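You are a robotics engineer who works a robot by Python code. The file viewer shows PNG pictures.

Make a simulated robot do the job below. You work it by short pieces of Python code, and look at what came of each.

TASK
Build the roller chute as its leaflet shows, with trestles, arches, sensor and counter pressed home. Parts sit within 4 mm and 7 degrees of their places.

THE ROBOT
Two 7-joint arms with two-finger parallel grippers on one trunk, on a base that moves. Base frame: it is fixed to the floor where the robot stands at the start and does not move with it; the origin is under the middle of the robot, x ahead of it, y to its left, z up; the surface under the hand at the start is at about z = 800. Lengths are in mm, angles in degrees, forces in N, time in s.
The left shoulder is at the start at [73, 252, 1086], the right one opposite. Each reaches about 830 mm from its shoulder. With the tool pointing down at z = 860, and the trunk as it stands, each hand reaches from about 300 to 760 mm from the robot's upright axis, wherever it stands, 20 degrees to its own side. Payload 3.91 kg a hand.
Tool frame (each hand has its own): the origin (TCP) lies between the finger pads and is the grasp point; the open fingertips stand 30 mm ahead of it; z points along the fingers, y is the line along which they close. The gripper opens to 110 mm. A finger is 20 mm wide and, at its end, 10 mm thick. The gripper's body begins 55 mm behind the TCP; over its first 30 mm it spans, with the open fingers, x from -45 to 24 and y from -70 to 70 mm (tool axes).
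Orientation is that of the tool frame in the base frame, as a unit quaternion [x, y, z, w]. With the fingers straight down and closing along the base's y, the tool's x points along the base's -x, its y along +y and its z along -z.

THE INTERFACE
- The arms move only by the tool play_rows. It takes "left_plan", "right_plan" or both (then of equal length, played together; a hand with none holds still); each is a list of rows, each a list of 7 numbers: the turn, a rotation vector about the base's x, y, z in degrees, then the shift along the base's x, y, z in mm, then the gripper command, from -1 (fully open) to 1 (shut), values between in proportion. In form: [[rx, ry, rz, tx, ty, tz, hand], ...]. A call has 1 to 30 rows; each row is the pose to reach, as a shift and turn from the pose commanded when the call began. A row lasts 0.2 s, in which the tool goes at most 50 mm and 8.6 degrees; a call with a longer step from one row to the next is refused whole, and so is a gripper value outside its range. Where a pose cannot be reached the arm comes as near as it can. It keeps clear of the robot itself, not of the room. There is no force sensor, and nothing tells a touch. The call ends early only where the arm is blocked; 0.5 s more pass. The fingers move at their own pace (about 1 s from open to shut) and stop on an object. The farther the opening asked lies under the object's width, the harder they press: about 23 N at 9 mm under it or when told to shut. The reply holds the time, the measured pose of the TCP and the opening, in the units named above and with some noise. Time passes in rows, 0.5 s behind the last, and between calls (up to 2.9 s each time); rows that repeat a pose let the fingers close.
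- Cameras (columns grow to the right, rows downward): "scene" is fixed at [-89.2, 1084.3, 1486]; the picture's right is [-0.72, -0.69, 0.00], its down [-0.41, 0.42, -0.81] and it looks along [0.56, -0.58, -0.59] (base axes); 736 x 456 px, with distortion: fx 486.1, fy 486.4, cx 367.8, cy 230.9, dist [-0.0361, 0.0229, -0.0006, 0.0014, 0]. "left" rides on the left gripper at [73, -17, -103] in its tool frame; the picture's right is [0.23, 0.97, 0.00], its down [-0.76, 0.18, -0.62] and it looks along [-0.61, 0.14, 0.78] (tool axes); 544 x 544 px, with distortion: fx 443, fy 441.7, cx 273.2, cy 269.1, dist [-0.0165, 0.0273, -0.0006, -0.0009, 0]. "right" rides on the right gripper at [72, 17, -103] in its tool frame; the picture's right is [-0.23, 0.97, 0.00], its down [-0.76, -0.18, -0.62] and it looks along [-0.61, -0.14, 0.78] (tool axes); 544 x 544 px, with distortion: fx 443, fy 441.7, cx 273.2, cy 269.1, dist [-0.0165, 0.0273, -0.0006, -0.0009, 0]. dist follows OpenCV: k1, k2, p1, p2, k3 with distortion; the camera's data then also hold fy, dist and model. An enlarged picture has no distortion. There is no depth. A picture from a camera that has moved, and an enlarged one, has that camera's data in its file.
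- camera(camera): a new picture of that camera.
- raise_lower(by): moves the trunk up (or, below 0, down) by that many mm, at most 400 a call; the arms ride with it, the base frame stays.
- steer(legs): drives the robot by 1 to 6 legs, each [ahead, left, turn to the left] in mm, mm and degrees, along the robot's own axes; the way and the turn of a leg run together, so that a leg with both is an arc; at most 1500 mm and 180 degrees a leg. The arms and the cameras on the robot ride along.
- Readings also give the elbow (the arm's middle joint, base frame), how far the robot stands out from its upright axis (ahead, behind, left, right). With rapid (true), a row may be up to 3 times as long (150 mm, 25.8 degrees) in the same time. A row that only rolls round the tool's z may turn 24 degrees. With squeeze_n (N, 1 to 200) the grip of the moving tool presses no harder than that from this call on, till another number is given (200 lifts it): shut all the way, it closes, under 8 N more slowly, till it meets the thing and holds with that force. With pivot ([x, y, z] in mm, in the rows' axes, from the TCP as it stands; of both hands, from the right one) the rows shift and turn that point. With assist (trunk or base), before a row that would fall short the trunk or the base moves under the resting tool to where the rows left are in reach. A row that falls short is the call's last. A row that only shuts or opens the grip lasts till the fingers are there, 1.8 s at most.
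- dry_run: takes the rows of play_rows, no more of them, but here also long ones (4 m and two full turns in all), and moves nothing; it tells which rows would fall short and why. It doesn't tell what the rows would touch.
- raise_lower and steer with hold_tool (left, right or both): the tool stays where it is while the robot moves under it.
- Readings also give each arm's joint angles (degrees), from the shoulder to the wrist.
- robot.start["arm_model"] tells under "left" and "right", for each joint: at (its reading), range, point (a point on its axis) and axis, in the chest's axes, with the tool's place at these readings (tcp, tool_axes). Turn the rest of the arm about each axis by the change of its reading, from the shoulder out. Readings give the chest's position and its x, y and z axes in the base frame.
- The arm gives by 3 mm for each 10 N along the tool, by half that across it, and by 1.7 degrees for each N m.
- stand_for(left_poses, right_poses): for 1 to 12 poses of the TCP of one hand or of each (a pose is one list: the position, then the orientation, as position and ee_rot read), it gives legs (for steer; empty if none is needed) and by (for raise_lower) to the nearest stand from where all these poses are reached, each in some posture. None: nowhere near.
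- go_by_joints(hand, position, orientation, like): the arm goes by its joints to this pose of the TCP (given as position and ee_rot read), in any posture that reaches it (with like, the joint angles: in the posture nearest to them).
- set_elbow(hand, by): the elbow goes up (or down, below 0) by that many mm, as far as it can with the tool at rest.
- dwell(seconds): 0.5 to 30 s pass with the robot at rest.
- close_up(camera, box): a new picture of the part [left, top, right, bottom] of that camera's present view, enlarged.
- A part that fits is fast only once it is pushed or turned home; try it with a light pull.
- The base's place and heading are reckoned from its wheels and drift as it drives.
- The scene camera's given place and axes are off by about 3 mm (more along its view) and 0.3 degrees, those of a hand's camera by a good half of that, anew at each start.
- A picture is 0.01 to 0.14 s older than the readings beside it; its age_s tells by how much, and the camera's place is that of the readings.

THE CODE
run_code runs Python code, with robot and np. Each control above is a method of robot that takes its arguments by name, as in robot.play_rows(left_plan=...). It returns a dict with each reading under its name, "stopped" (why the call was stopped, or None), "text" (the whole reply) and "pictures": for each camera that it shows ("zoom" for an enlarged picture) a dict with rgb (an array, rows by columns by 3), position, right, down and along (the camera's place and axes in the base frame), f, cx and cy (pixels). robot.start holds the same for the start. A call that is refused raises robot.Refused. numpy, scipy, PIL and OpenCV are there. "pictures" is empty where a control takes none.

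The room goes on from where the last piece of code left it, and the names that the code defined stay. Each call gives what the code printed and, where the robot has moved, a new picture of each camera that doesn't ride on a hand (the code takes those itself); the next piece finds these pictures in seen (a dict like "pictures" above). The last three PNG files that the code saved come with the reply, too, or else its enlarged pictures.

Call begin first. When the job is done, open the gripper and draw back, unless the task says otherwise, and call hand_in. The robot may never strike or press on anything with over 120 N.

Request:
begin()

```text
The code runs in /workdir/runs/start0.
time_s: 0.0
left_position: [360.0, 346.0, 1093.4]
left_ee_rot: [-0.001, 1.0, 0.0, 0.001]
left_opening: 109.9
left_joint angles: [22.2, 117.3, 33.4, 122.4, 125.2, -93.5, 43.7]
left_elbow: [123.4, 538.7, 1248.7]
right_position: [499.3, -10.1, 1041.0]
right_ee_rot: [0.001, 1.0, 0.0, 0.0]
right_opening: 110.0
right_joint angles: [121.1, 8.5, -64.9, 85.7, 88.4, -115.2, 77.0]
right_elbow: [408.0, -274.2, 1100.7]
trunk travel left (down, up): [-350.0, 164.0]
robot x, y, heading: [1.8, 1.4, 0.0]
stands out: [544.0, 306.0, 620.0, 346.0]
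chest position: [55.6, -0.4, 1097.0]
chest axes: [[0.8595, 0.0, -0.5112], [0.0, 1.0, 0.0], [0.5112, 0.0, 0.8595]]
at 0 s; pictures: scene
```

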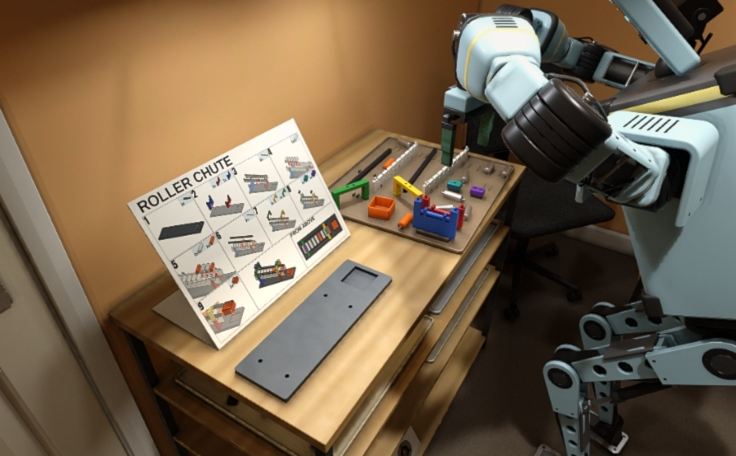

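```python
from PIL import Image
import cv2, os
print(robot.start.keys())
print(robot.start['arm_model'])
def save(p,name):
    Image.fromarray(p['rgb']).save(name)
r=robot.close_up(camera='scene',box=[120,110,360,355]); save(r['pictures']['zoom'],'leaf.png')
print({k:v for k,v in r['pictures']['zoom'].items() if k!='rgb'}, r['pictures']['zoom']['rgb'].shape)
r=robot.close_up(camera='scene',box=[320,120,530,260]); save(r['pictures']['zoom'],'tray.png')
r=robot.camera(camera='left'); save(r['pictures']['left'],'l.png')
```

```text
dict_keys(['stopped', 'text', 'time_s', 'left_position', 'left_ee_rot', 'left_opening', 'left_joint angles', 'left_elbow', 'right_position', 'right_ee_rot', 'right_opening', 'right_joint angles', 'right_elbow', 'trunk travel left (down, up)', 'robot x, y, heading', 'stands out', 'chest position', 'chest axes', 'pictures', 'arm_model'])
{'left': {'at': [22.21, 117.25, 33.43, 122.4, 125.19, -93.53, 43.75], 'range': [[-66.0, 170.0], [-23.0, 147.0], [-147.0, 147.0], [2.0, 144.0], [-164.0, 164.0], [-115.0, 115.0], [-172.0, 172.0]], 'point': [[20.0, 182.0, 0.0], [20.0, 252.0, 0.0], [2.7, 340.8, 42.3], [-20.0, 540.3, 164.2], [43.0, 491.0, 228.7], [166.0, 347.0, 316.9], [194.1, 347.0, 269.6]], 'axis': [[0.0, -1.0, 0.0], [0.9258, 0.0, 0.378], [0.1731, -0.889, -0.424], [0.7905, 0.3822, -0.4786], [-0.5888, 0.6894, -0.422], [-0.5934, -0.7232, -0.3535], [-0.5115, -0.0003, 0.8593]], 'slides': [False, False, False, False, False, False, False], 'tcp': [263.1, 347.0, 153.6], 'tool_axes': [[-0.8593, -0.0011, -0.5115], [-0.0011, 1.0, -0.0003], [0.5115, 0.0003, -0.8593]]}, 'right': {'at': [121.07, 8.47, -64.85, 85.67, 88.36, -115.17, 76.99], 'range': [[-66.0, 170.0], [-23.0, 147.0], [-147.0, 147.0], [2.0, 144.0], [-164.0, 164.0], [-115.0, 115.0], [-172.0, 172.0]],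 'point': [[20.0, -182.0, 0.0], [20.0, -252.0, 0.0], [104.6, -266.7, 51.0], [298.8, -274.2, 182.9], [320.4, -193.9, 243.4], [311.8, -9.8, 341.6], [339.9, -9.8, 294.3]], 'axis': [[0.0, -1.0, 0.0], [0.5161, 0.0, -0.8565], [0.8472, -0.1473, 0.5104], [-0.5208, -0.4203, 0.743], [-0.0408, 0.8817, 0.4701], [0.8375, -0.2265, 0.4974], [0.5106, -0.0002, -0.8598]], 'slides': [False, False, False, False, False, False, False], 'tcp': [408.9, -9.8, 178.2], 'tool_axes': [[-0.8598, 0.0013, -0.5106], [0.0013, 1.0, 0.0005], [0.5106, -0.0002, -0.8598]]}}
{'position': array([ -89.2, 1084.3, 1486. ]), 'right': array([-0.7223, -0.6916,  0.    ]), 'down': array([-0.4057,  0.4237, -0.8099]), 'along': array([ 0.5601, -0.585 , -0.5866]), 'f': 892.3, 'cx': 605.3, 'cy': 223.8, 'age_s': 0.068} (454, 736, 3)
at 0 s; pictures: leaf.png, tray.png, l.png
```

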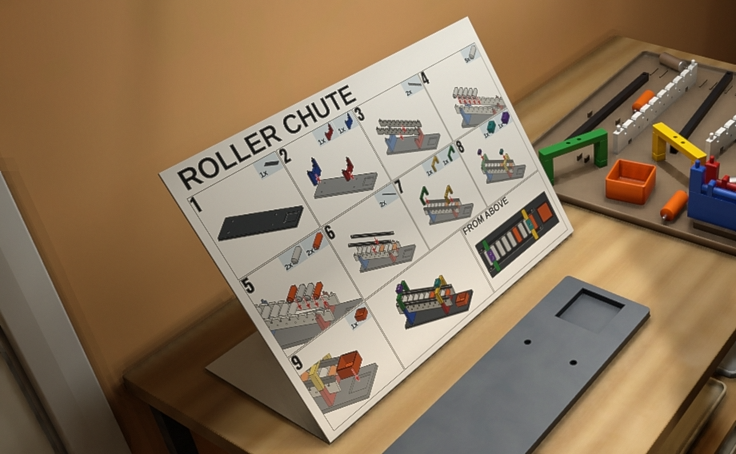

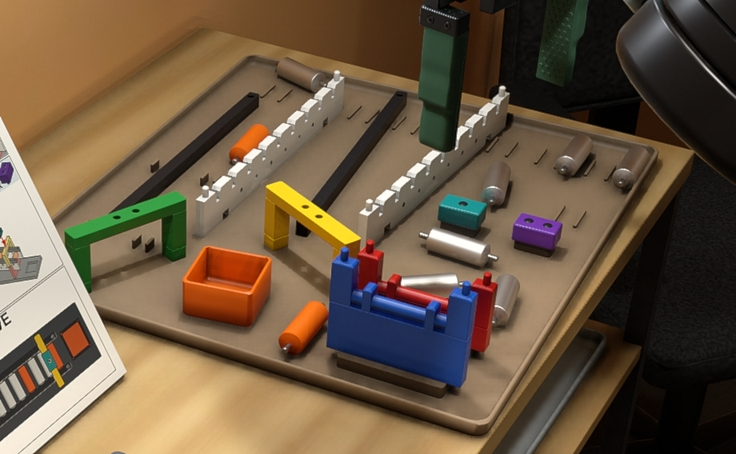

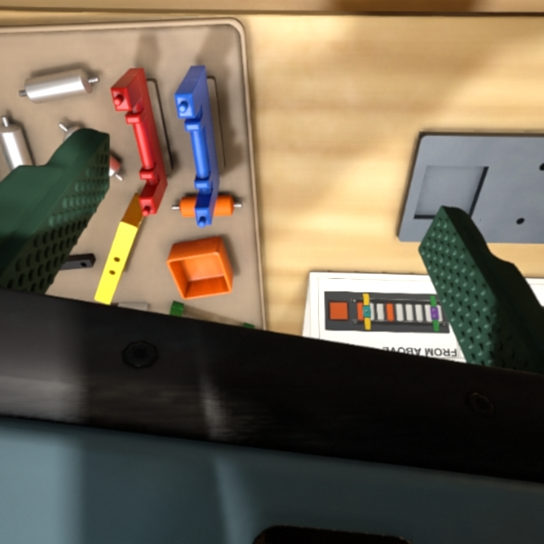

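```python
def zoom(cam,box,name):
    r=robot.close_up(camera=cam,box=box); p=r['pictures']['zoom']; save(p,name); return p
zoom('scene',[130,170,253,246],'a.png')
zoom('scene',[215,130,338,206],'b.png')
zoom('scene',[150,228,273,304],'c.png')
```

```text
at 0 s; pictures: a.png, b.png, c.png
```

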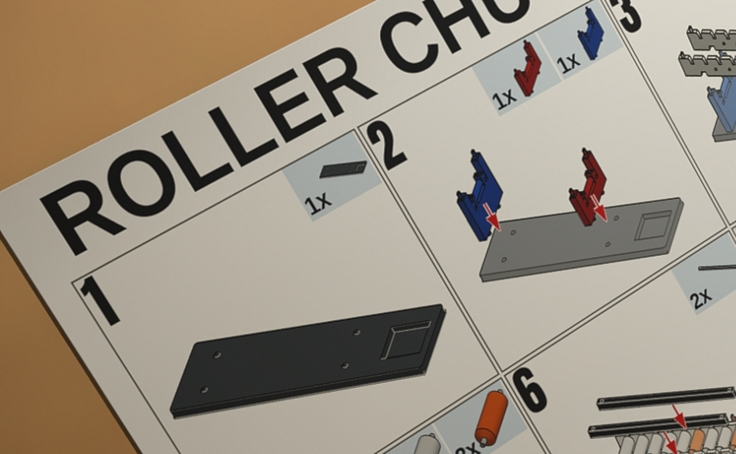

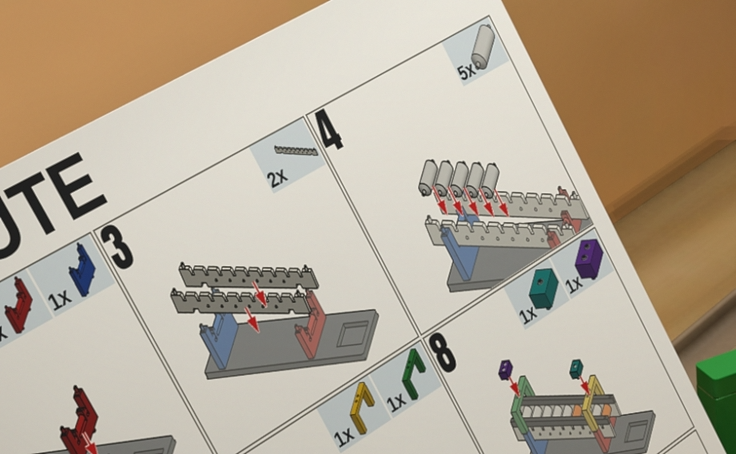

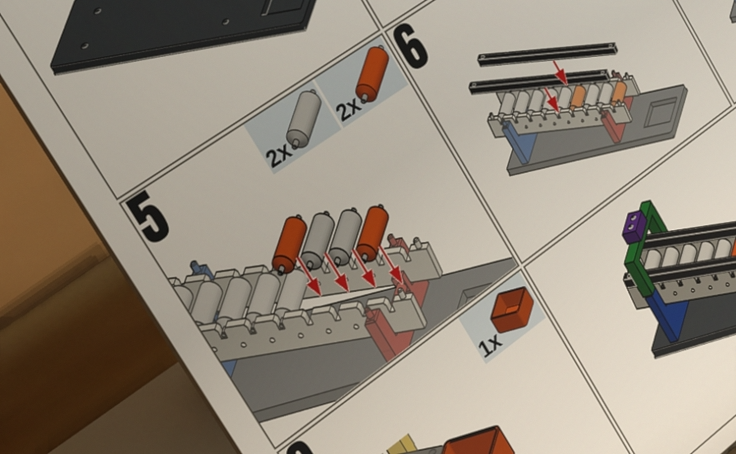

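```python
zoom('scene',[220,180,343,256],'a.png')
zoom('scene',[225,215,348,291],'b.png')
zoom('scene',[170,275,293,351],'c.png')
```

```text
at 0 s; pictures: a.png, b.png, c.png
```

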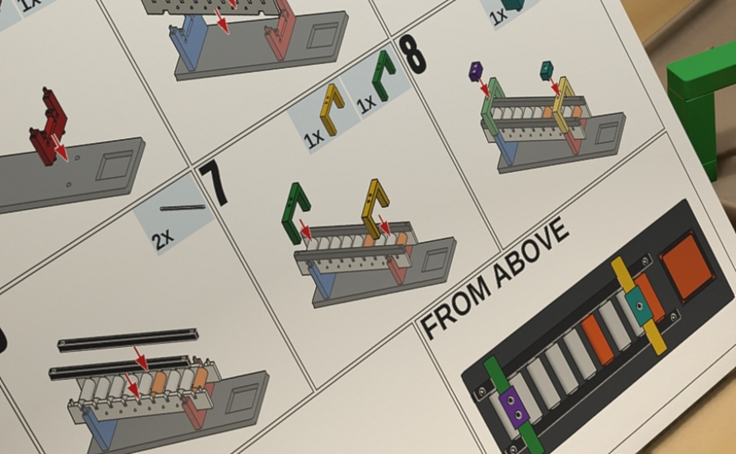

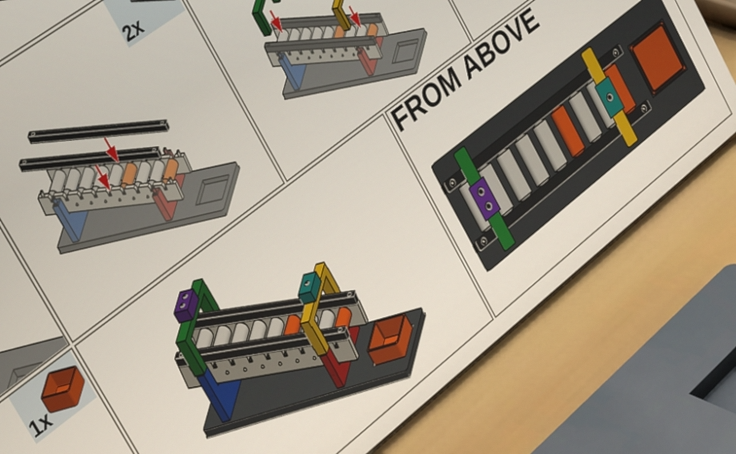

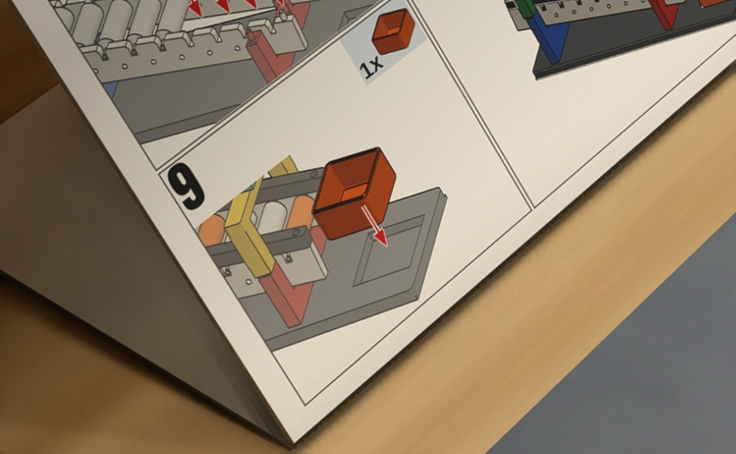

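```python
from scipy.spatial.transform import Rotation as Rot
import time
np.set_printoptions(precision=2,suppress=True,linewidth=160)
r=robot.camera(camera='scene'); S0=r['pictures']['scene']
print({k:v for k,v in S0.items() if k!='rgb'})
def Kd(p):
    K=np.array([[p['f'],0,p['cx']],[0,p.get('fy',p['f']),p['cy']],[0,0,1.]])
    d=np.array(p.get('dist',[0,0,0,0,0]),float)
    return K,d
def RC(p): return np.array([p['right'],p['down'],p['along']],float)
def ray(p,u,v):
    K,d=Kd(p)
    xy=cv2.undistortPoints(np.array([[[u,v]]],float),K,d)[0,0]
    w=RC(p).T@np.array([xy[0],xy[1],1.]); return np.array(p['position'],float),w/np.linalg.norm(w)
def onz(p,u,v,z):
    o,w=ray(p,u,v); return o+w*(z-o[2])/w[2]
def proj(p,X):
    X=np.atleast_2d(np.array(X,float)); K,d=Kd(p)
    c=(X-np.array(p['position']))@RC(p).T
    uv,_=cv2.projectPoints(c,np.zeros(3),np.zeros(3),K,d); return uv[:,0,:]
def tri(obs):
    A=np.zeros((3,3));b=np.zeros(3);rs=[]
    for p,u,v in obs:
        o,w=ray(p,u,v);M=np.eye(3)-np.outer(w,w);A+=M;b+=M@o;rs.append((o,M))
    X=np.linalg.solve(A,b); return X,[round(float(np.linalg.norm(M@(X-o))),2) for o,M in rs]
for n,(u,v) in dict(pl1=(348,261),pl2=(392,278),pl3=(286,398),pl4=(236,370),t1=(378,129),t2=(526,167),t3=(328,448),t4=(109,314),lf1=(219,349),lf2=(351,236),tr1=(391,138),tr2=(514,165),tr3=(461,253),tr4=(335,213)).items():
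    print(n,onz(S0,u,v,800))
r=robot.camera(camera='right'); save(r['pictures']['right'],'r.png'); R0=r['pictures']['right']
print(r['text'])
print({k:v for k,v in R0.items() if k!='rgb'})
```

```text
{'position': array([ -89.2, 1084.3, 1486. ]), 'right': array([-0.72, -0.69,  0.  ]), 'down': array([-0.41,  0.42, -0.81]), 'along': array([ 0.56, -0.58, -0.59]), 'f': 486.1, 'cx': 367.8, 'cy': 230.9, 'fy': 486.4, 'dist': array([-0.04,  0.02, -0.  ,  0.  ,  0.  ]), 'model': 'radial', 'age_s': 0.068}
pl1 [518.88 512.67 800.  ]
pl2 [410.9  487.71 800.  ]
pl3 [340.11 829.88 800.  ]
pl4 [446.84 854.85 800.  ]
t1 [947.95 -48.81 800.  ]
t2 [ 450.91 -154.16  800.  ]
t3 [226.38 841.03 800.  ]
t4 [740.69 952.94 800.  ]
lf1 [508.52 849.73 800.  ]
lf2 [580.34 442.62 800.  ]
tr1 [869.13 -26.26 800.  ]
tr2 [ 482.88 -140.5   800.  ]
tr3 [354.31 315.83 800.  ]
tr4 [679.36 401.85 800.  ]
taken
{'position': array([ 425.4,    7. , 1145.4]), 'right': array([ 0.23,  0.97, -0.  ]), 'down': array([ 0.76, -0.18,  0.62]), 'along': array([ 0.61, -0.14, -0.78]), 'f': 443.0, 'cx': 273.2, 'cy': 269.1, 'fy': 441.7, 'dist': array([-0.02,  0.03, -0.  , -0.  ,  0.  ]), 'model': 'radial', 'age_s': 0.025}
at 0 s; pictures: r.png
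```

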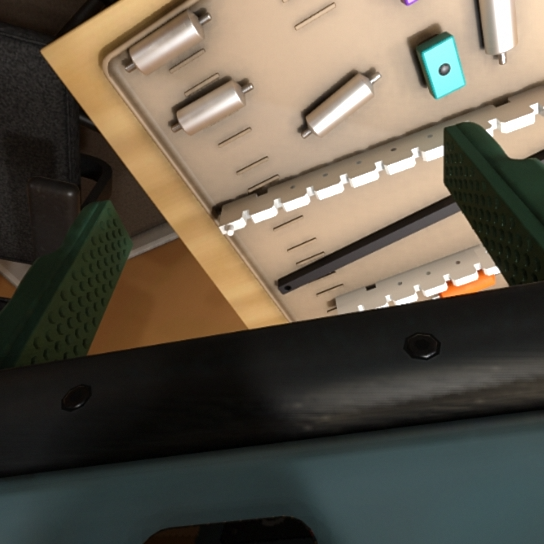

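```python
ST={'last':robot.start}
def upd(r):
    if 'left_position' in r: ST['last']=r
    return r
def pose(h,r=None):
    r=r or ST['last']; return np.array(r[h+'_position'],float),Rot.from_quat(r[h+'_ee_rot'])
RD=Rot.from_quat([0,1,0,0])
def down(yaw,tilt=0,roll=0):
    # yaw about base z; tilt: about tool y ; roll: about tool x
    return Rot.from_euler('z',yaw,degrees=True)*RD*Rot.from_euler('y',tilt,degrees=True)*Rot.from_euler('x',roll,degrees=True)
def P7(p,R): return [float(x) for x in p]+[float(x) for x in R.as_quat()]
r=robot.dwell(seconds=0.5); print(r['text'])
r=robot.dwell(seconds=0.5); print(r['text'])
for h in ['left','right']:
    ps=[P7([430,670,900],down(13)),P7([400,820,900],down(13)),P7([520,-80,830],down(13)),P7([780,50,830],down(13)),P7([650,330,830],down(13)),P7([430,270,830],down(13))]
    r=robot.stand_for(**{h+'_poses':ps}); print(h,r['text'])
```

```text
time_s: 0.5
left_position: [360.0, 346.0, 1093.5]
left_ee_rot: [-0.001, 1.0, 0.0, 0.001]
left_opening: 109.9
left_joint angles: [22.2, 117.3, 33.4, 122.4, 125.2, -93.5, 43.8]
left_elbow: [123.4, 538.7, 1248.7]
right_position: [499.3, -10.1, 1041.1]
right_ee_rot: [0.001, 1.0, 0.0, 0.0]
right_opening: 110.0
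right_joint angles: [121.1, 8.5, -64.8, 85.7, 88.4, -115.2, 77.0]
right_elbow: [408.0, -274.2, 1100.7]
trunk travel left (down, up): [-350.0, 164.0]
robot x, y, heading: [1.8, 1.4, 0.0]
stands out: [544.0, 306.0, 620.0, 346.0]
chest position: [55.6, -0.4, 1097.0]
chest axes: [[0.8595, 0.0, -0.5112], [0.0, 1.0, 0.0], [0.5112, 0.0, 0.8595]]
time_s: 1.0
left_position: [360.0, 346.0, 1093.5]
left_ee_rot: [-0.001, 1.0, 0.0, 0.001]
left_opening: 109.9
left_joint angles: [22.2, 117.3, 33.4, 122.4, 125.2, -93.5, 43.7]
left_elbow: [123.4, 538.7, 1248.7]
right_position: [499.3, -10.1, 1041.0]
right_ee_rot: [0.001, 1.0, 0.0, 0.0]
right_opening: 110.0
right_joint angles: [121.1, 8.5, -64.9, 85.7, 88.4, -115.2, 77.0]
right_elbow: [408.0, -274.2, 1100.7]
trunk travel left (down, up): [-350.0, 164.0]
robot x, y, heading: [1.8, 1.4, 0.0]
stands out: [544.0, 306.0, 620.0, 346.0]
chest position: [55.6, -0.4, 1097.0]
chest axes: [[0.8595, 0.0, -0.5112], [0.0, 1.0, 0.0], [0.5112, 0.0, 0.8595]]
left legs: [[75.0, 75.0, 0.0], [0.0, 0.0, -30.0]]
by: 100.0
right legs: None
by: None
at 1 s; pictures: scene
```

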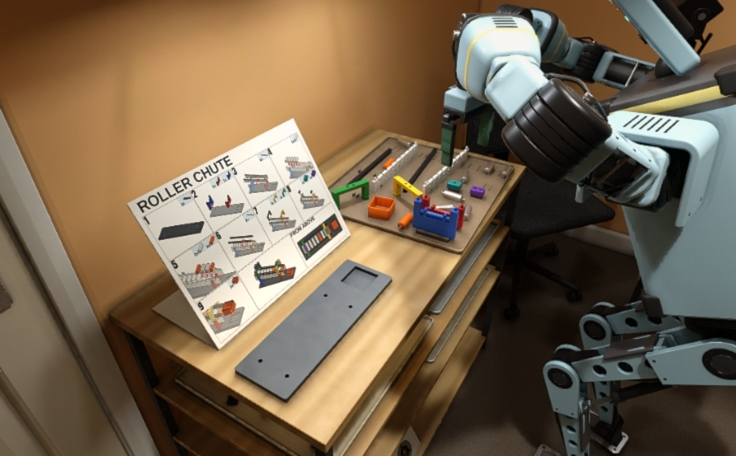

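```python
GR={'left':-1.0,'right':-1.0}
def g_of(w): return float(np.clip(1-2*w/110.,-1,1))
def rows_to(h,p,R,step=35,astep=6.5,g=None,frm=None,nmin=1):
    p0,R0_=frm or pose(h)
    dp=np.array(p,float)-p0; rv=(R*R0_.inv()).as_rotvec(degrees=True)
    n=int(max(nmin,np.ceil(np.linalg.norm(dp)/step),np.ceil(np.linalg.norm(rv)/astep)))
    g=GR[h] if g is None else g
    return [[*(float(x) for x in rv*k/n),*(float(x) for x in dp*k/n),g] for k in range(1,n+1)]
def play(h,rows,**kw):
    r=upd(robot.play_rows(**{h+'_plan':rows},**kw)); GR[h]=rows[-1][6]
    if r['stopped']: print('STOPPED:',r['stopped'])
    return r
def err(h,p,R):
    p1,R1=pose(h); return np.array(p,float)-p1,(R*R1.inv()).as_rotvec(degrees=True)
def move(h,p,R=None,step=35,astep=6.5,g=None,fix=1,tol=0.3,quiet=False,**kw):
    if R is None: R=pose(h)[1]
    while True:
        rows=rows_to(h,p,R,step,astep,g)
        r=play(h,rows[:30],**kw)
        if r['stopped'] or len(rows)<=30: break
    for i in range(fix):
        e,a=err(h,p,R)
        if r['stopped'] or np.linalg.norm(e)>6 or (np.linalg.norm(e)<tol and np.linalg.norm(a)<0.15): break
        r=play(h,rows_to(h,p,R,g=g))
    e,a=err(h,p,R)
    if not quiet or np.linalg.norm(e)>1.5: print(h,'at',pose(h)[0],'err',e,a,'open',r[h+'_opening'])
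    return r
def dry(h,p,R):
    rows=rows_to(h,p,R,step=100,astep=20)
    r=robot.dry_run(**{h+'_plan':rows}); return r['text']
PIC={}
def cam(h,name=None,key=None):
    p=robot.camera(camera=h)['pictures'][h]
    if h!='scene': p['tcp']=pose(h)
    p['cam']=h
    if name: save(p,name)
    if key: PIC[key]=p
    return p
print(dry('left',[330,620,1060],down(10,-35)))
print(down(10,-35).as_matrix())
print(down(10,35).as_matrix())
```

```text
every row is in reach
[[-0.81 -0.17  0.56]
 [-0.14  0.98  0.1 ]
 [-0.57 -0.   -0.82]]
[[-0.81 -0.17 -0.56]
 [-0.14  0.98 -0.1 ]
 [ 0.57  0.   -0.82]]
at 1 s; pictures: scene
```

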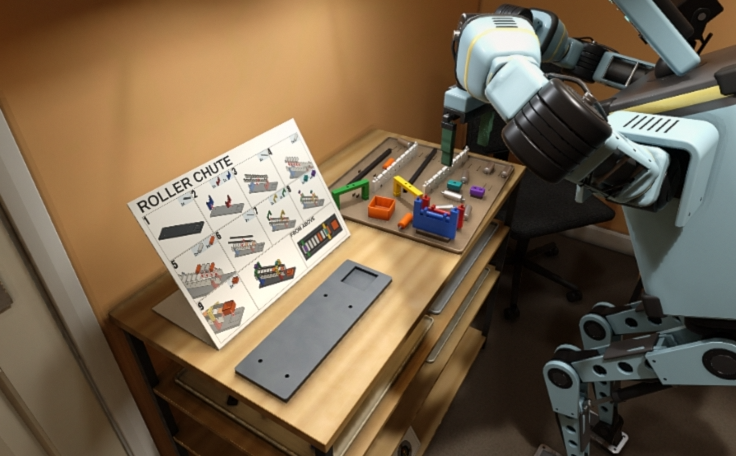

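```python
r=move('left',[370,600,1080],down(2,-32))
print(r['text'])
p=cam('left','l.png','leaf1')
```

```text
left at [ 370.4  599.  1082.3] err [-0.4  1.  -2.3] [-0.09 -0.06 -0.17] open 109.9
time_s: 4.5
left_position: [370.4, 599.0, 1082.3]
left_ee_rot: [-0.018, 0.961, 0.006, 0.275]
left_opening: 109.9
left_joint angles: [18.2, 72.1, 61.4, 107.9, 80.9, -108.6, 3.6]
left_elbow: [70.8, 578.6, 1009.5]
right_position: [499.3, -10.1, 1041.0]
right_ee_rot: [0.001, 1.0, 0.0, 0.0]
right_opening: 110.0
right_joint angles: [120.9, 8.5, -65.0, 85.7, 88.3, -115.0, 77.0]
right_elbow: [408.0, -274.2, 1100.7]
left joints allow a turn about the tool's z of: [170.0, -170.0]
trunk travel left (down, up): [-350.0, 164.0]
robot x, y, heading: [1.8, 1.4, 0.0]
stands out: [544.0, 306.0, 670.0, 346.0]
chest position: [55.3, 0.0, 1096.0]
chest axes: [[0.8602, 0.0, -0.51], [0.0, 1.0, 0.0], [0.51, 0.0, 0.8602]]
at 5 s; pictures: scene, l.png
```

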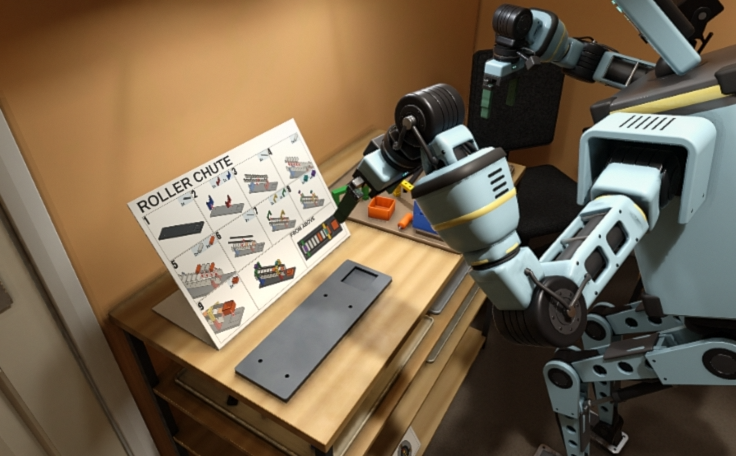

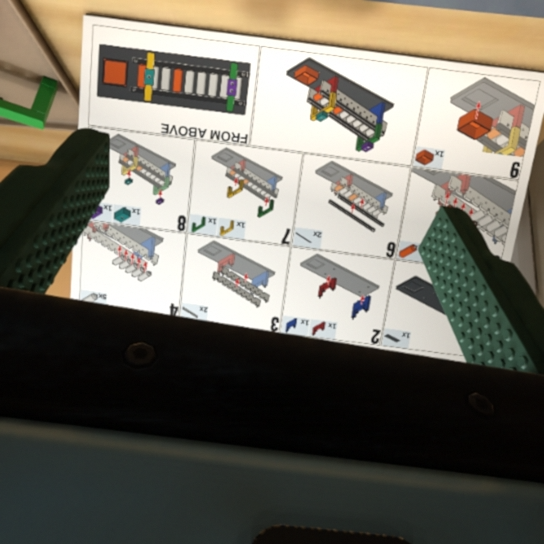

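```python
def zoom(c,box,name=None,key=None,rot=False):
    p=robot.close_up(camera=c,box=[float(b) for b in box])['pictures']['zoom']; p['cam']=c
    if c!='scene': p['tcp']=pose(c)
    if name:
        Image.fromarray(p['rgb'][::-1,::-1].copy() if rot else p['rgb']).save(name)
    if key: PIC[key]=p
    return p
r=upd(robot.dwell(seconds=0.5)); print(pose('left')[0])
z=zoom('left',[92,5,257,170],'a.png',rot=True); print(z['rgb'].shape)
zoom('left',[280,45,400,165],'b.png',rot=True)
zoom('left',[185,228,280,323],'c.png',rot=True)
```

```text
[ 370.4  599.  1082.3]
(544, 544, 3)
at 5 s; pictures: scene, a.png, b.png, c.png
```

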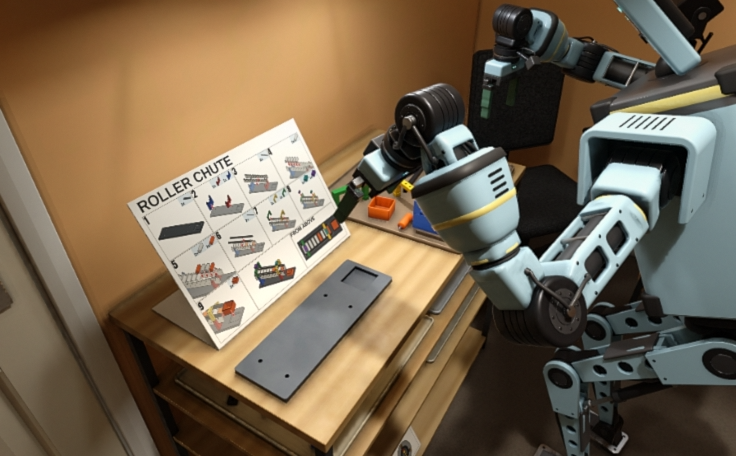

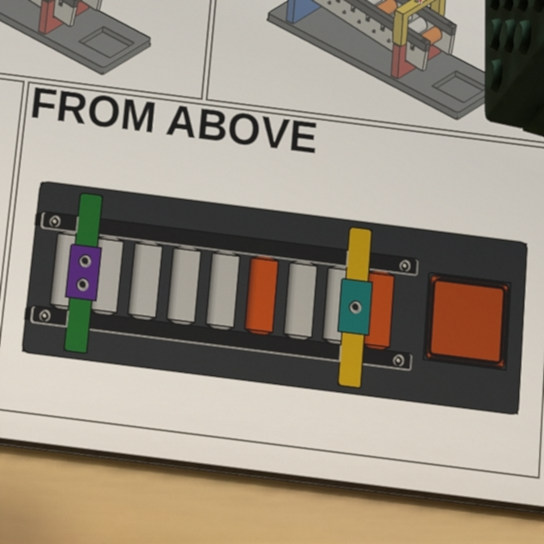

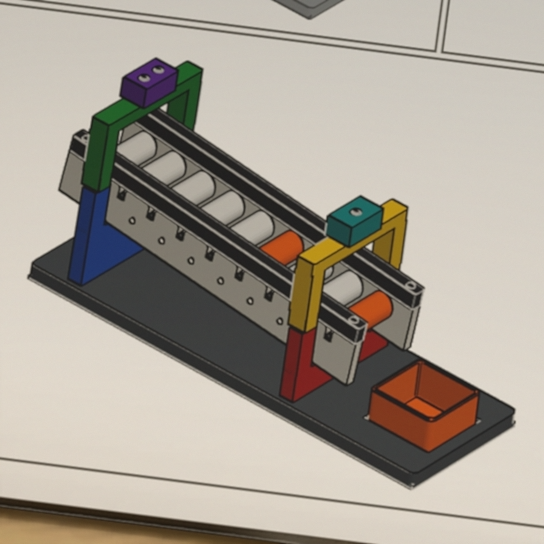

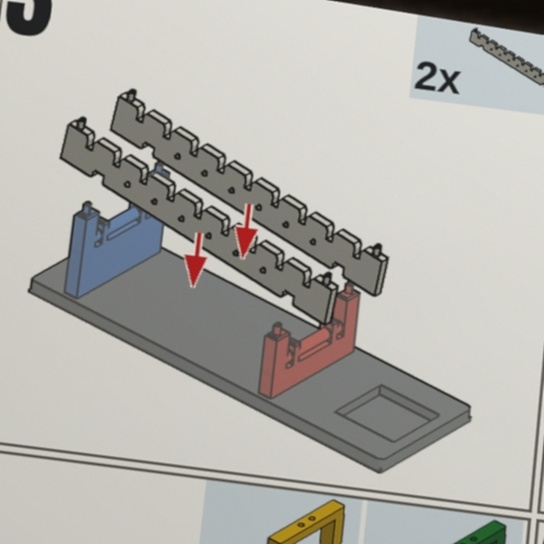

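```python
zoom('left',[290,240,385,335],'a.png',rot=True)
zoom('left',[305,150,400,245],'b.png',rot=True)
zoom('left',[195,140,290,235],'c.png',rot=True)
```

```text
at 5 s; pictures: a.png, b.png, c.png
```

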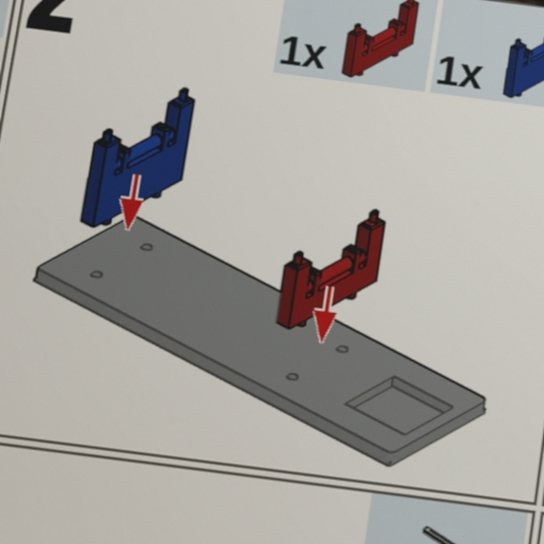

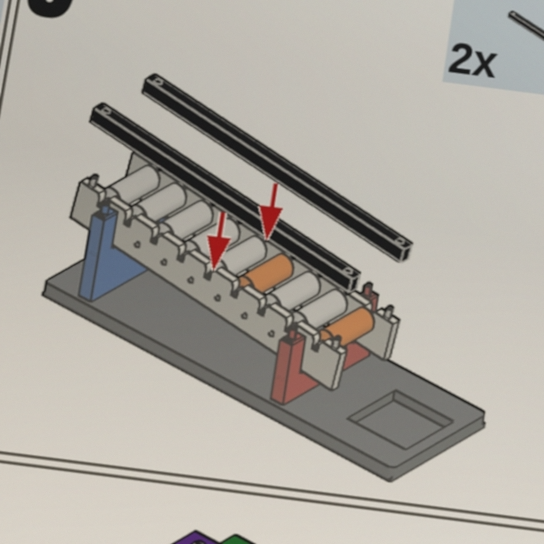

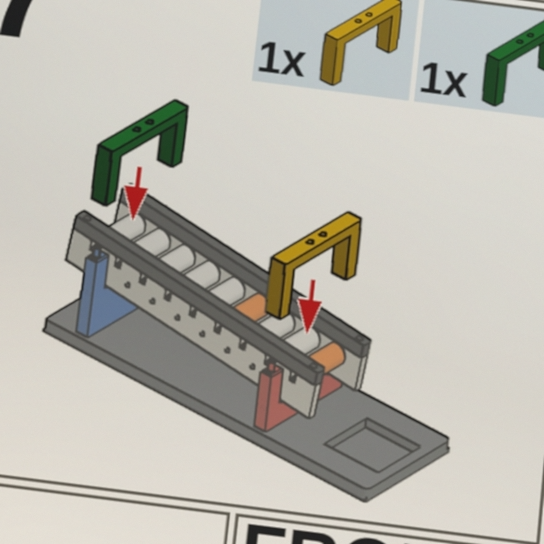

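```python
zoom('left',[80,210,175,305],'a.png',rot=True)
zoom('left',[92,130,187,225],'b.png',rot=True)
zoom('left',[420,65,530,175],'c.png',rot=True)
```

```text
at 5 s; pictures: a.png, b.png, c.png
```

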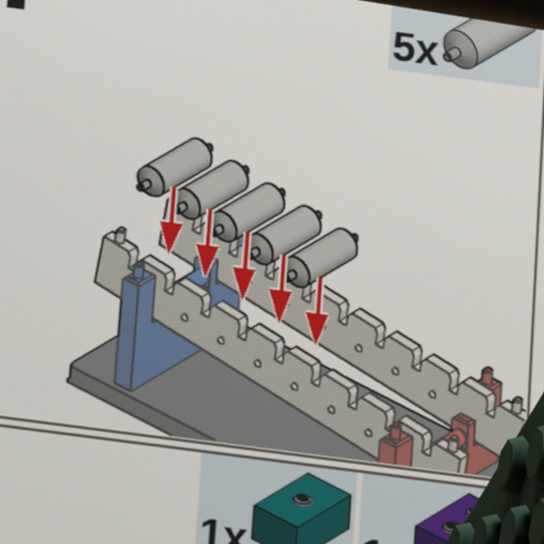

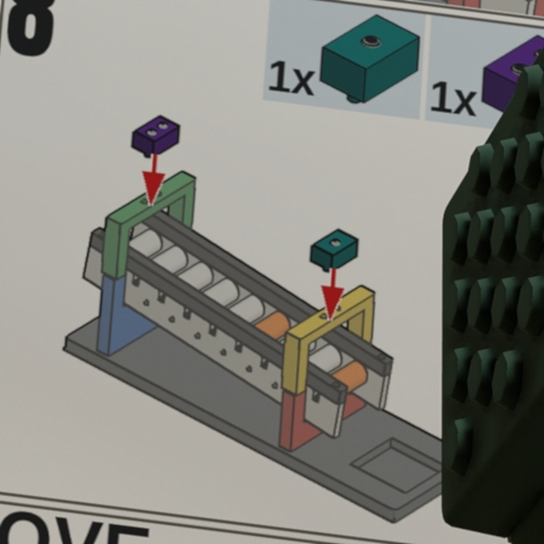

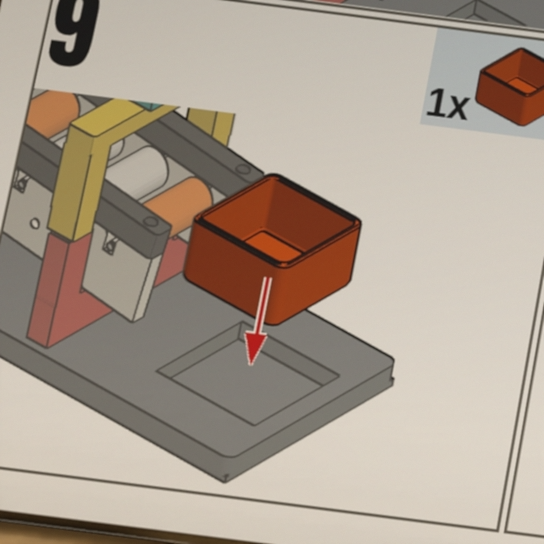

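```python
from scipy.optimize import least_squares
AM=robot.start['arm_model']
def fk(h,q,chest=None):
    m=AM[h]; R=np.eye(3); t=np.zeros(3); pts=[]
    for i in range(7):
        p=np.array(m['point'][i]); a=np.array(m['axis'][i]); a=a/np.linalg.norm(a)
        pts.append(R@p+t)
        Ri=Rot.from_rotvec(a*np.radians(q[i]-m['at'][i])).as_matrix()
        t=t+R@(p-Ri@p); R=R@Ri
    P=R@np.array(m['tcp'])+t; Rt=R@np.array(m['tool_axes']).T
    cp,ca=chest or (np.array(ST['last']['chest position']),np.array(ST['last']['chest axes']).T)
    return cp+ca@P, ca@Rt, np.array([cp+ca@x for x in pts])
P,Rt,pts=fk('left',ST['last']['left_joint angles']); print(P,pose('left')[0]); print(Rt,pose('left')[1].as_matrix()); print(pts)
def ik(h,p,R,q0=None,chest=None,w=0.02):
    rg=np.array(AM[h]['range']); q0=np.array(q0 if q0 is not None else ST['last'][h+'_joint angles'],float)
    q0=np.clip(q0,rg[:,0]+3,rg[:,1]-3); Rm=R.as_matrix()
    def f(q):
        P,Rt,_=fk(h,q,chest)
        return np.r_[P-p,3*Rot.from_matrix(Rt@Rm.T).as_rotvec(degrees=True),w*(q-q0)]
    s=least_squares(f,q0,bounds=(rg[:,0]+2,rg[:,1]-2),max_nfev=60)
    return s.x,np.linalg.norm(s.fun[:6])
t0=time.time()
for y in [850,650,450,250,100,0,-100]:
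    print(y,[ (x,round(ik('left',np.array([x,y,830.]),down(0 if y>200 else -30),AM['left']['at'])[1])) for x in [400,500,600,700,800]])
print(time.time()-t0)
```

```text
[ 369.74  599.54 1080.57] [ 370.4  599.  1082.3]
[[-0.85 -0.04  0.53]
 [-0.03  1.    0.02]
 [-0.53  0.   -0.85]] [[-0.85 -0.04  0.53]
 [-0.03  1.    0.02]
 [-0.53  0.   -0.85]]
[[  72.5   182.   1085.8 ]
 [  72.5   252.   1085.8 ]
 [  65.85  347.03 1055.8 ]
 [  69.84  576.83 1007.35]
 [ 136.57  602.91 1081.02]
 [ 269.57  595.46 1241.96]
 [ 298.57  596.62 1195.22]]
850 [(400, 29), (500, 65), (600, 109), (700, 161), (800, 220)]
650 [(400, 0), (500, 0), (600, 14), (700, 71), (800, 133)]
450 [(400, 0), (500, 0), (600, 0), (700, 23), (800, 92)]
250 [(400, 0), (500, 0), (600, 0), (700, 49), (800, 114)]
100 [(400, 10), (500, 28), (600, 62), (700, 110), (800, 168)]
0 [(400, 78), (500, 92), (600, 122), (700, 165), (800, 219)]
-100 [(400, 151), (500, 163), (600, 190), (700, 229), (800, 279)]
4.439939022064209
at 5 s; pictures: none, as the robot has not moved
```

```python
z=zoom('scene',[440,270,736,456],'a.png')
print(onz(S0,612,440,0),onz(S0,545,455,0),onz(S0,480,330,0),onz(S0,515,312,0), onz(S0,575,295,0))
print(dry('right',[330,-60,1060],down(0,40)))
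print(dry('right',[420,-60,1060],down(13,10)))
```

```text
[ -61.66 -105.34    0.  ] [74.11 94.09 -0.  ] [ 523.45 -216.52    0.  ] [ 472.27 -405.71    0.  ] [ 332.59 -682.16    0.  ]
every row is in reach
every row is in reach
at 5 s; pictures: scene, a.png
```

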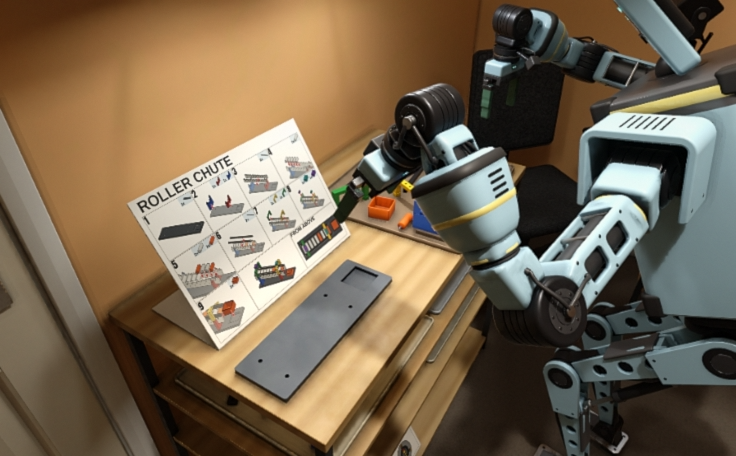

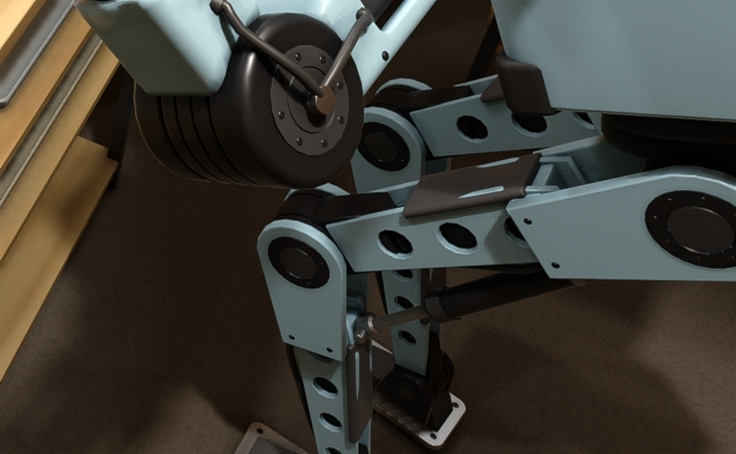

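```python
move('right',[520,-40,1080],down(25,0))
p=cam('right','r1.png','t1')
print(dry('right',[560,60,1060],down(40,5)))
move('right',[560,40,1070],down(35,5))
p=cam('right','r2.png','t2')
print(ST['last']['text'])
```

```text
right at [ 521.   -40.1 1077.6] err [-1.   0.1  2.4] [ 0.16 -0.2   0.29] open 110.0
every row is in reach
right at [ 558.8   39.8 1069.1] err [1.2 0.2 0.9] [-0.15  0.38 -0.42] open 110.0
time_s: 8.8
left_position: [371.0, 601.2, 1081.9]
left_ee_rot: [-0.018, 0.961, 0.005, 0.275]
left_opening: 109.9
left_joint angles: [16.4, 72.6, 62.9, 107.7, 81.6, -108.0, 3.7]
left_elbow: [70.5, 575.9, 1008.6]
right_position: [558.8, 39.8, 1069.1]
right_ee_rot: [-0.304, 0.952, -0.013, -0.038]
right_opening: 110.0
right_joint angles: [138.6, -6.2, -87.1, 49.1, 104.8, -106.6, 22.2]
right_elbow: [385.1, -187.5, 1187.0]
right joints allow a turn about the tool's z of: [150.0, -190.0]
trunk travel left (down, up): [-350.0, 164.0]
robot x, y, heading: [1.8, 1.4, 0.0]
stands out: [625.0, 306.0, 670.0, 313.0]
chest position: [55.2, -0.6, 1095.5]
chest axes: [[0.859, 0.0, -0.5119], [0.0, 1.0, 0.0], [0.5119, 0.0, 0.859]]
at 9 s; pictures: scene, r1.png, r2.png
```

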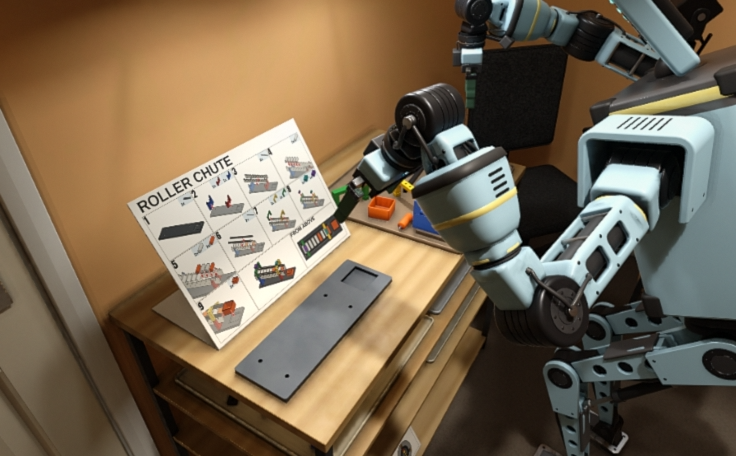

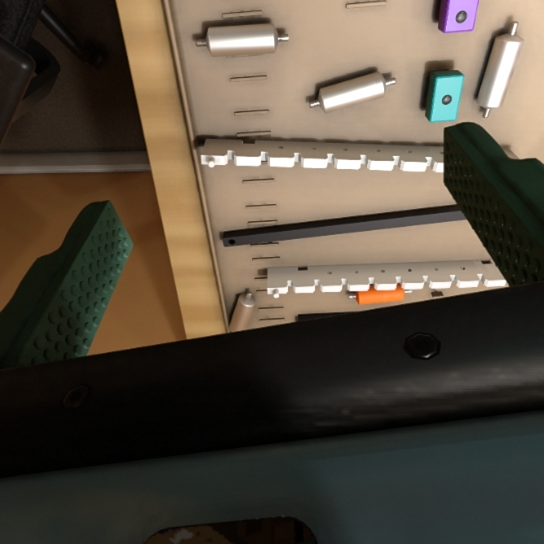

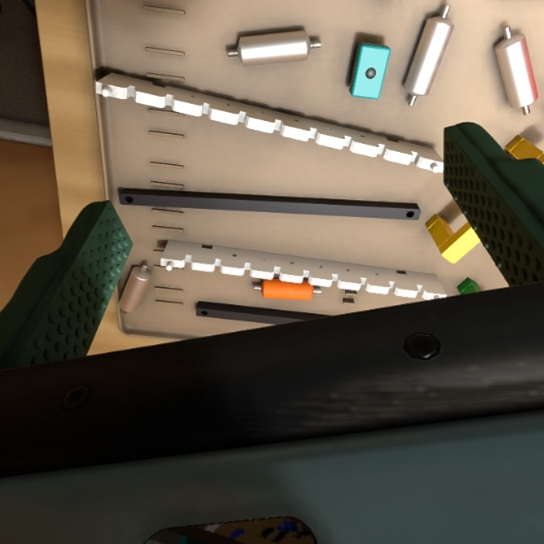

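```python
def rel(h,d=(0,0,0),rv=(0,0,0),n=None,g=None,hold=0,**kw):
    d=np.array(d,float); rv=np.array(rv,float)
    n=n or int(max(1,np.ceil(np.linalg.norm(d)/30),np.ceil(np.linalg.norm(rv)/6)))
    g=GR[h] if g is None else g
    rows=[[*(float(x) for x in rv*k/n),*(float(x) for x in d*k/n),g] for k in range(1,n+1)]
    rows+= [rows[-1]]*hold
    return play(h,rows,**kw)
def dw(s=0.5): return upd(robot.dwell(seconds=s))
h='left'
p0,R0_=pose(h); acc=np.zeros(3)
for d in [(0,-100,0),(0,0,0),(0,0,0),(0,0,-2),(0,0,-2),(0,0,2),(1,0,0),(1,0,0),(-1,0,0),(0,1,0),(0,0.3,0),(0,0.3,0),(0,-60,-30),(0,0,0)]:
    r=rel(h,d); acc+=d
    a=pose(h)[0]-p0-acc; r=dw(1.0)
    print(d,a,pose(h)[0]-p0-acc,(pose(h)[1]*R0_.inv()).as_rotvec(degrees=True),r['chest position'],r['left_joint angles'])
```

```text
(0, -100, 0) [-0.5  0.9 -0.1] [-0.4  1.3  0. ] [0. 0. 0.] [55.2, -0.6, 1095.5] [17.5, 74.6, 58.9, 124.5, 86.9, -106.9, 23.5]
(0, 0, 0) [-0.4  1.3  0. ] [-0.4  1.3  0. ] [0. 0. 0.] [55.2, -0.6, 1095.5] [17.5, 74.6, 58.9, 124.5, 86.9, -106.9, 23.5]
(0, 0, 0) [-0.4  1.3  0. ] [-0.4  1.3  0. ] [0.11 0.   0.03] [55.2, -0.6, 1095.5] [17.5, 74.6, 58.9, 124.5, 86.9, -106.9, 23.5]
(0, 0, -2) [-0.4  0.5  0.8] [-0.4  0.5  0.8] [0. 0. 0.] [55.2, -0.6, 1095.5] [17.4, 74.3, 58.8, 124.7, 86.6, -106.9, 23.4]
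(0, 0, -2) [-1.3 -0.9 -0.4] [-1.3 -0.8 -0.3] [0.11 0.   0.03] [55.2, -0.6, 1095.5] [17.3, 73.9, 58.8, 125.1, 86.4, -106.9, 23.5]
(0, 0, 2) [-1.1 -0.7  0. ] [-1.1 -0.7  0.1] [0.11 0.   0.03] [55.2, -0.6, 1095.5] [17.4, 74.1, 58.9, 124.9, 86.6, -106.9, 23.5]
(1, 0, 0) [-1.6 -0.1 -1.1] [-1.6 -0.2 -1. ] [0.11 0.   0.03] [55.2, -0.6, 1095.5] [17.3, 74.3, 58.6, 124.8, 86.6, -106.7, 23.6]
(1, 0, 0) [ 0.4 -0.6 -0.4] [ 0.3 -0.2 -0.2] [0.11 0.   0.03] [55.2, -0.6, 1095.5] [17.4, 74.5, 58.5, 124.6, 86.6, -106.5, 23.5]
(-1, 0, 0) [-1.3 -0.2 -0.1] [-1.3 -0.2 -0.2] [0.11 0.   0.03] [55.2, -0.6, 1095.5] [17.4, 74.3, 58.7, 124.7, 86.6, -106.8, 23.5]
(0, 1, 0) [-0.4 -0.5  0.1] [-0.4 -0.5  0.1] [0.11 0.   0.03] [55.2, -0.6, 1095.5] [17.4, 74.4, 58.6, 124.5, 86.6, -106.7, 23.4]
(0, 0.3, 0) [-0.4 -0.8  0.1] [-0.4 -0.8  0.1] [0.11 0.   0.03] [55.2, -0.6, 1095.5] [17.4, 74.4, 58.6, 124.5, 86.6, -106.7, 23.4]
(0, 0.3, 0) [-1.4 -0.4  0. ] [-1.4 -0.3  0. ] [0.11 0.   0.03] [55.2, -0.6, 1095.5] [17.4, 74.2, 58.8, 124.5, 86.5, -106.9, 23.2]
(0, -60, -30) [-1.6 -1.2 -1. ] [-1.9 -0.8  0.3] [0.08 0.   0.14] [55.8, 0.0, 1094.7] [16.1, 74.8, 53.6, 135.5, 85.8, -102.2, 35.1]
(0, 0, 0) [-1.9 -0.9  0.3] [-1.9 -0.9  0.3] [0. 0. 0.] [55.8, 0.0, 1094.7] [16.0, 74.8, 53.6, 135.5, 85.8, -102.2, 35.1]
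at 30 s; pictures: scene
```

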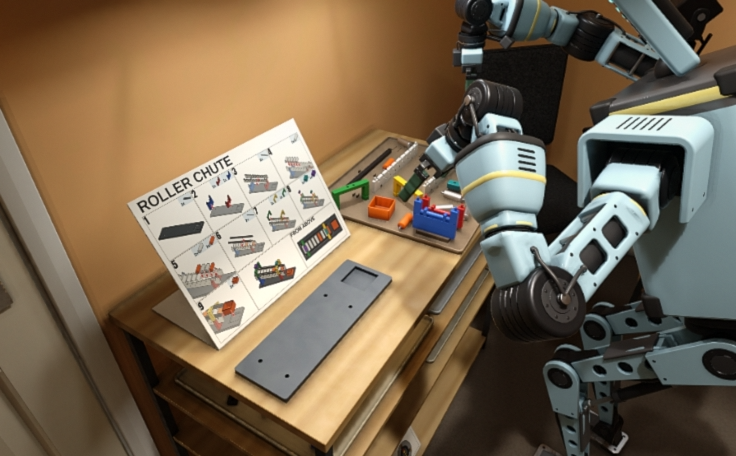

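```python
move('right',[380,-200,1060],down(10,0),fix=0)
CH={0:(np.array([55.6,0,1097.]),np.array(robot.start['chest axes']).T)}
r=upd(robot.raise_lower(by=100)); print(r['text'])
CH[100]=(np.array(r['chest position']),np.array(r['chest axes']).T)
```

```text
right at [ 379.5 -200.3 1058.6] err [0.5 0.3 1.4] [-0.12  0.1   0.13] open 110.0
time_s: 34.3
left_position: [370.7, 442.6, 1149.3]
left_ee_rot: [-0.018, 0.962, 0.006, 0.274]
left_opening: 109.9
left_joint angles: [19.3, 74.1, 35.6, 132.5, 80.4, -101.3, 34.4]
left_elbow: [72.2, 573.0, 1121.6]
right_position: [379.8, -201.9, 1160.0]
right_ee_rot: [-0.086, 0.996, 0.001, -0.003]
right_opening: 110.0
right_joint angles: [111.0, 44.9, -62.3, 120.1, 106.3, -113.9, 69.0]
right_elbow: [298.0, -468.3, 1218.0]
trunk travel left (down, up): [-455.0, 59.0]
robot x, y, heading: [1.8, 1.4, 0.0]
stands out: [428.0, 280.0, 652.0, 543.0]
chest position: [25.9, 0.8, 1204.7]
chest axes: [[0.9406, 0.0, -0.3394], [0.0, 1.0, 0.0], [0.3394, 0.0, 0.9406]]
at 34 s; pictures: scene
```

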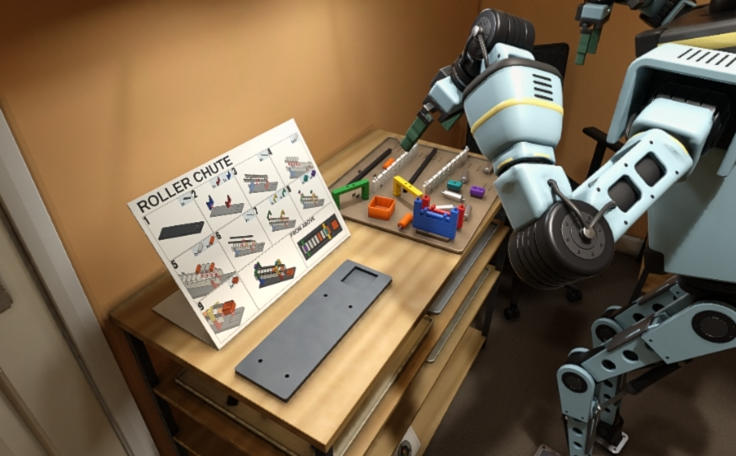

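```python
def warp(p,O,ax,ay,w,hh,res):
    # image with column axis ax, row axis ay, centre O
    xs=(np.arange(w)-w/2+0.5)*res; ys=(np.arange(hh)-hh/2+0.5)*res
    X=np.array(O,float)+xs[None,:,None]*np.array(ax,float)+ys[:,None,None]*np.array(ay,float)
    c=(X-np.array(p['position']))@RC(p).T; K,d=Kd(p)
    x=c[...,0]/c[...,2]; y=c[...,1]/c[...,2]; r2=x*x+y*y
    k=1+d[0]*r2+d[1]*r2*r2
    xd=x*k+2*d[2]*x*y+d[3]*(r2+2*x*x); yd=y*k+d[2]*(r2+2*y*y)+2*d[3]*x*y
    return cv2.remap(p['rgb'],(K[0,0]*xd+K[0,2]).astype(np.float32),(K[1,1]*yd+K[1,2]).astype(np.float32),cv2.INTER_CUBIC)
def ortho(p,c,z,w=700,hh=700,res=0.8,grid=50):
    im=warp(p,[c[0],c[1],z],[0,-1,0],[-1,0,0],w,hh,res).copy(); o=im.copy()
    for x in np.arange(-2000,2000,grid):
        r_=int(round(hh/2-0.5-(x-c[0])/res))
        if 0<=r_<hh: cv2.line(o,(0,r_),(w,r_),(0,255,255),1); cv2.putText(im,str(x),(2,r_-2),0,0.4,(255,255,0),1);cv2.putText(o,str(x),(2,r_-2),0,0.4,(255,255,0),1)
        c_=int(round(w/2-0.5-(x-c[1])/res))
        if 0<=c_<w: cv2.line(o,(c_,0),(c_,hh),(0,255,255),1); cv2.putText(im,str(x),(c_+2,12),0,0.4,(255,255,0),1);cv2.putText(o,str(x),(c_+2,12),0,0.4,(255,255,0),1)
    return cv2.addWeighted(im,0.7,o,0.3,0)
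def sv(im,name): Image.fromarray(im).save(name)
z=zoom('scene',[320,120,530,260],None,'tray0')
sv(ortho(z,[620,130],812,800,720,0.75),'a.png')
sv(ortho(PIC['t2'],[680,60],812,700,560,0.65),'b.png')
```

```text
at 34 s; pictures: a.png, b.png
```

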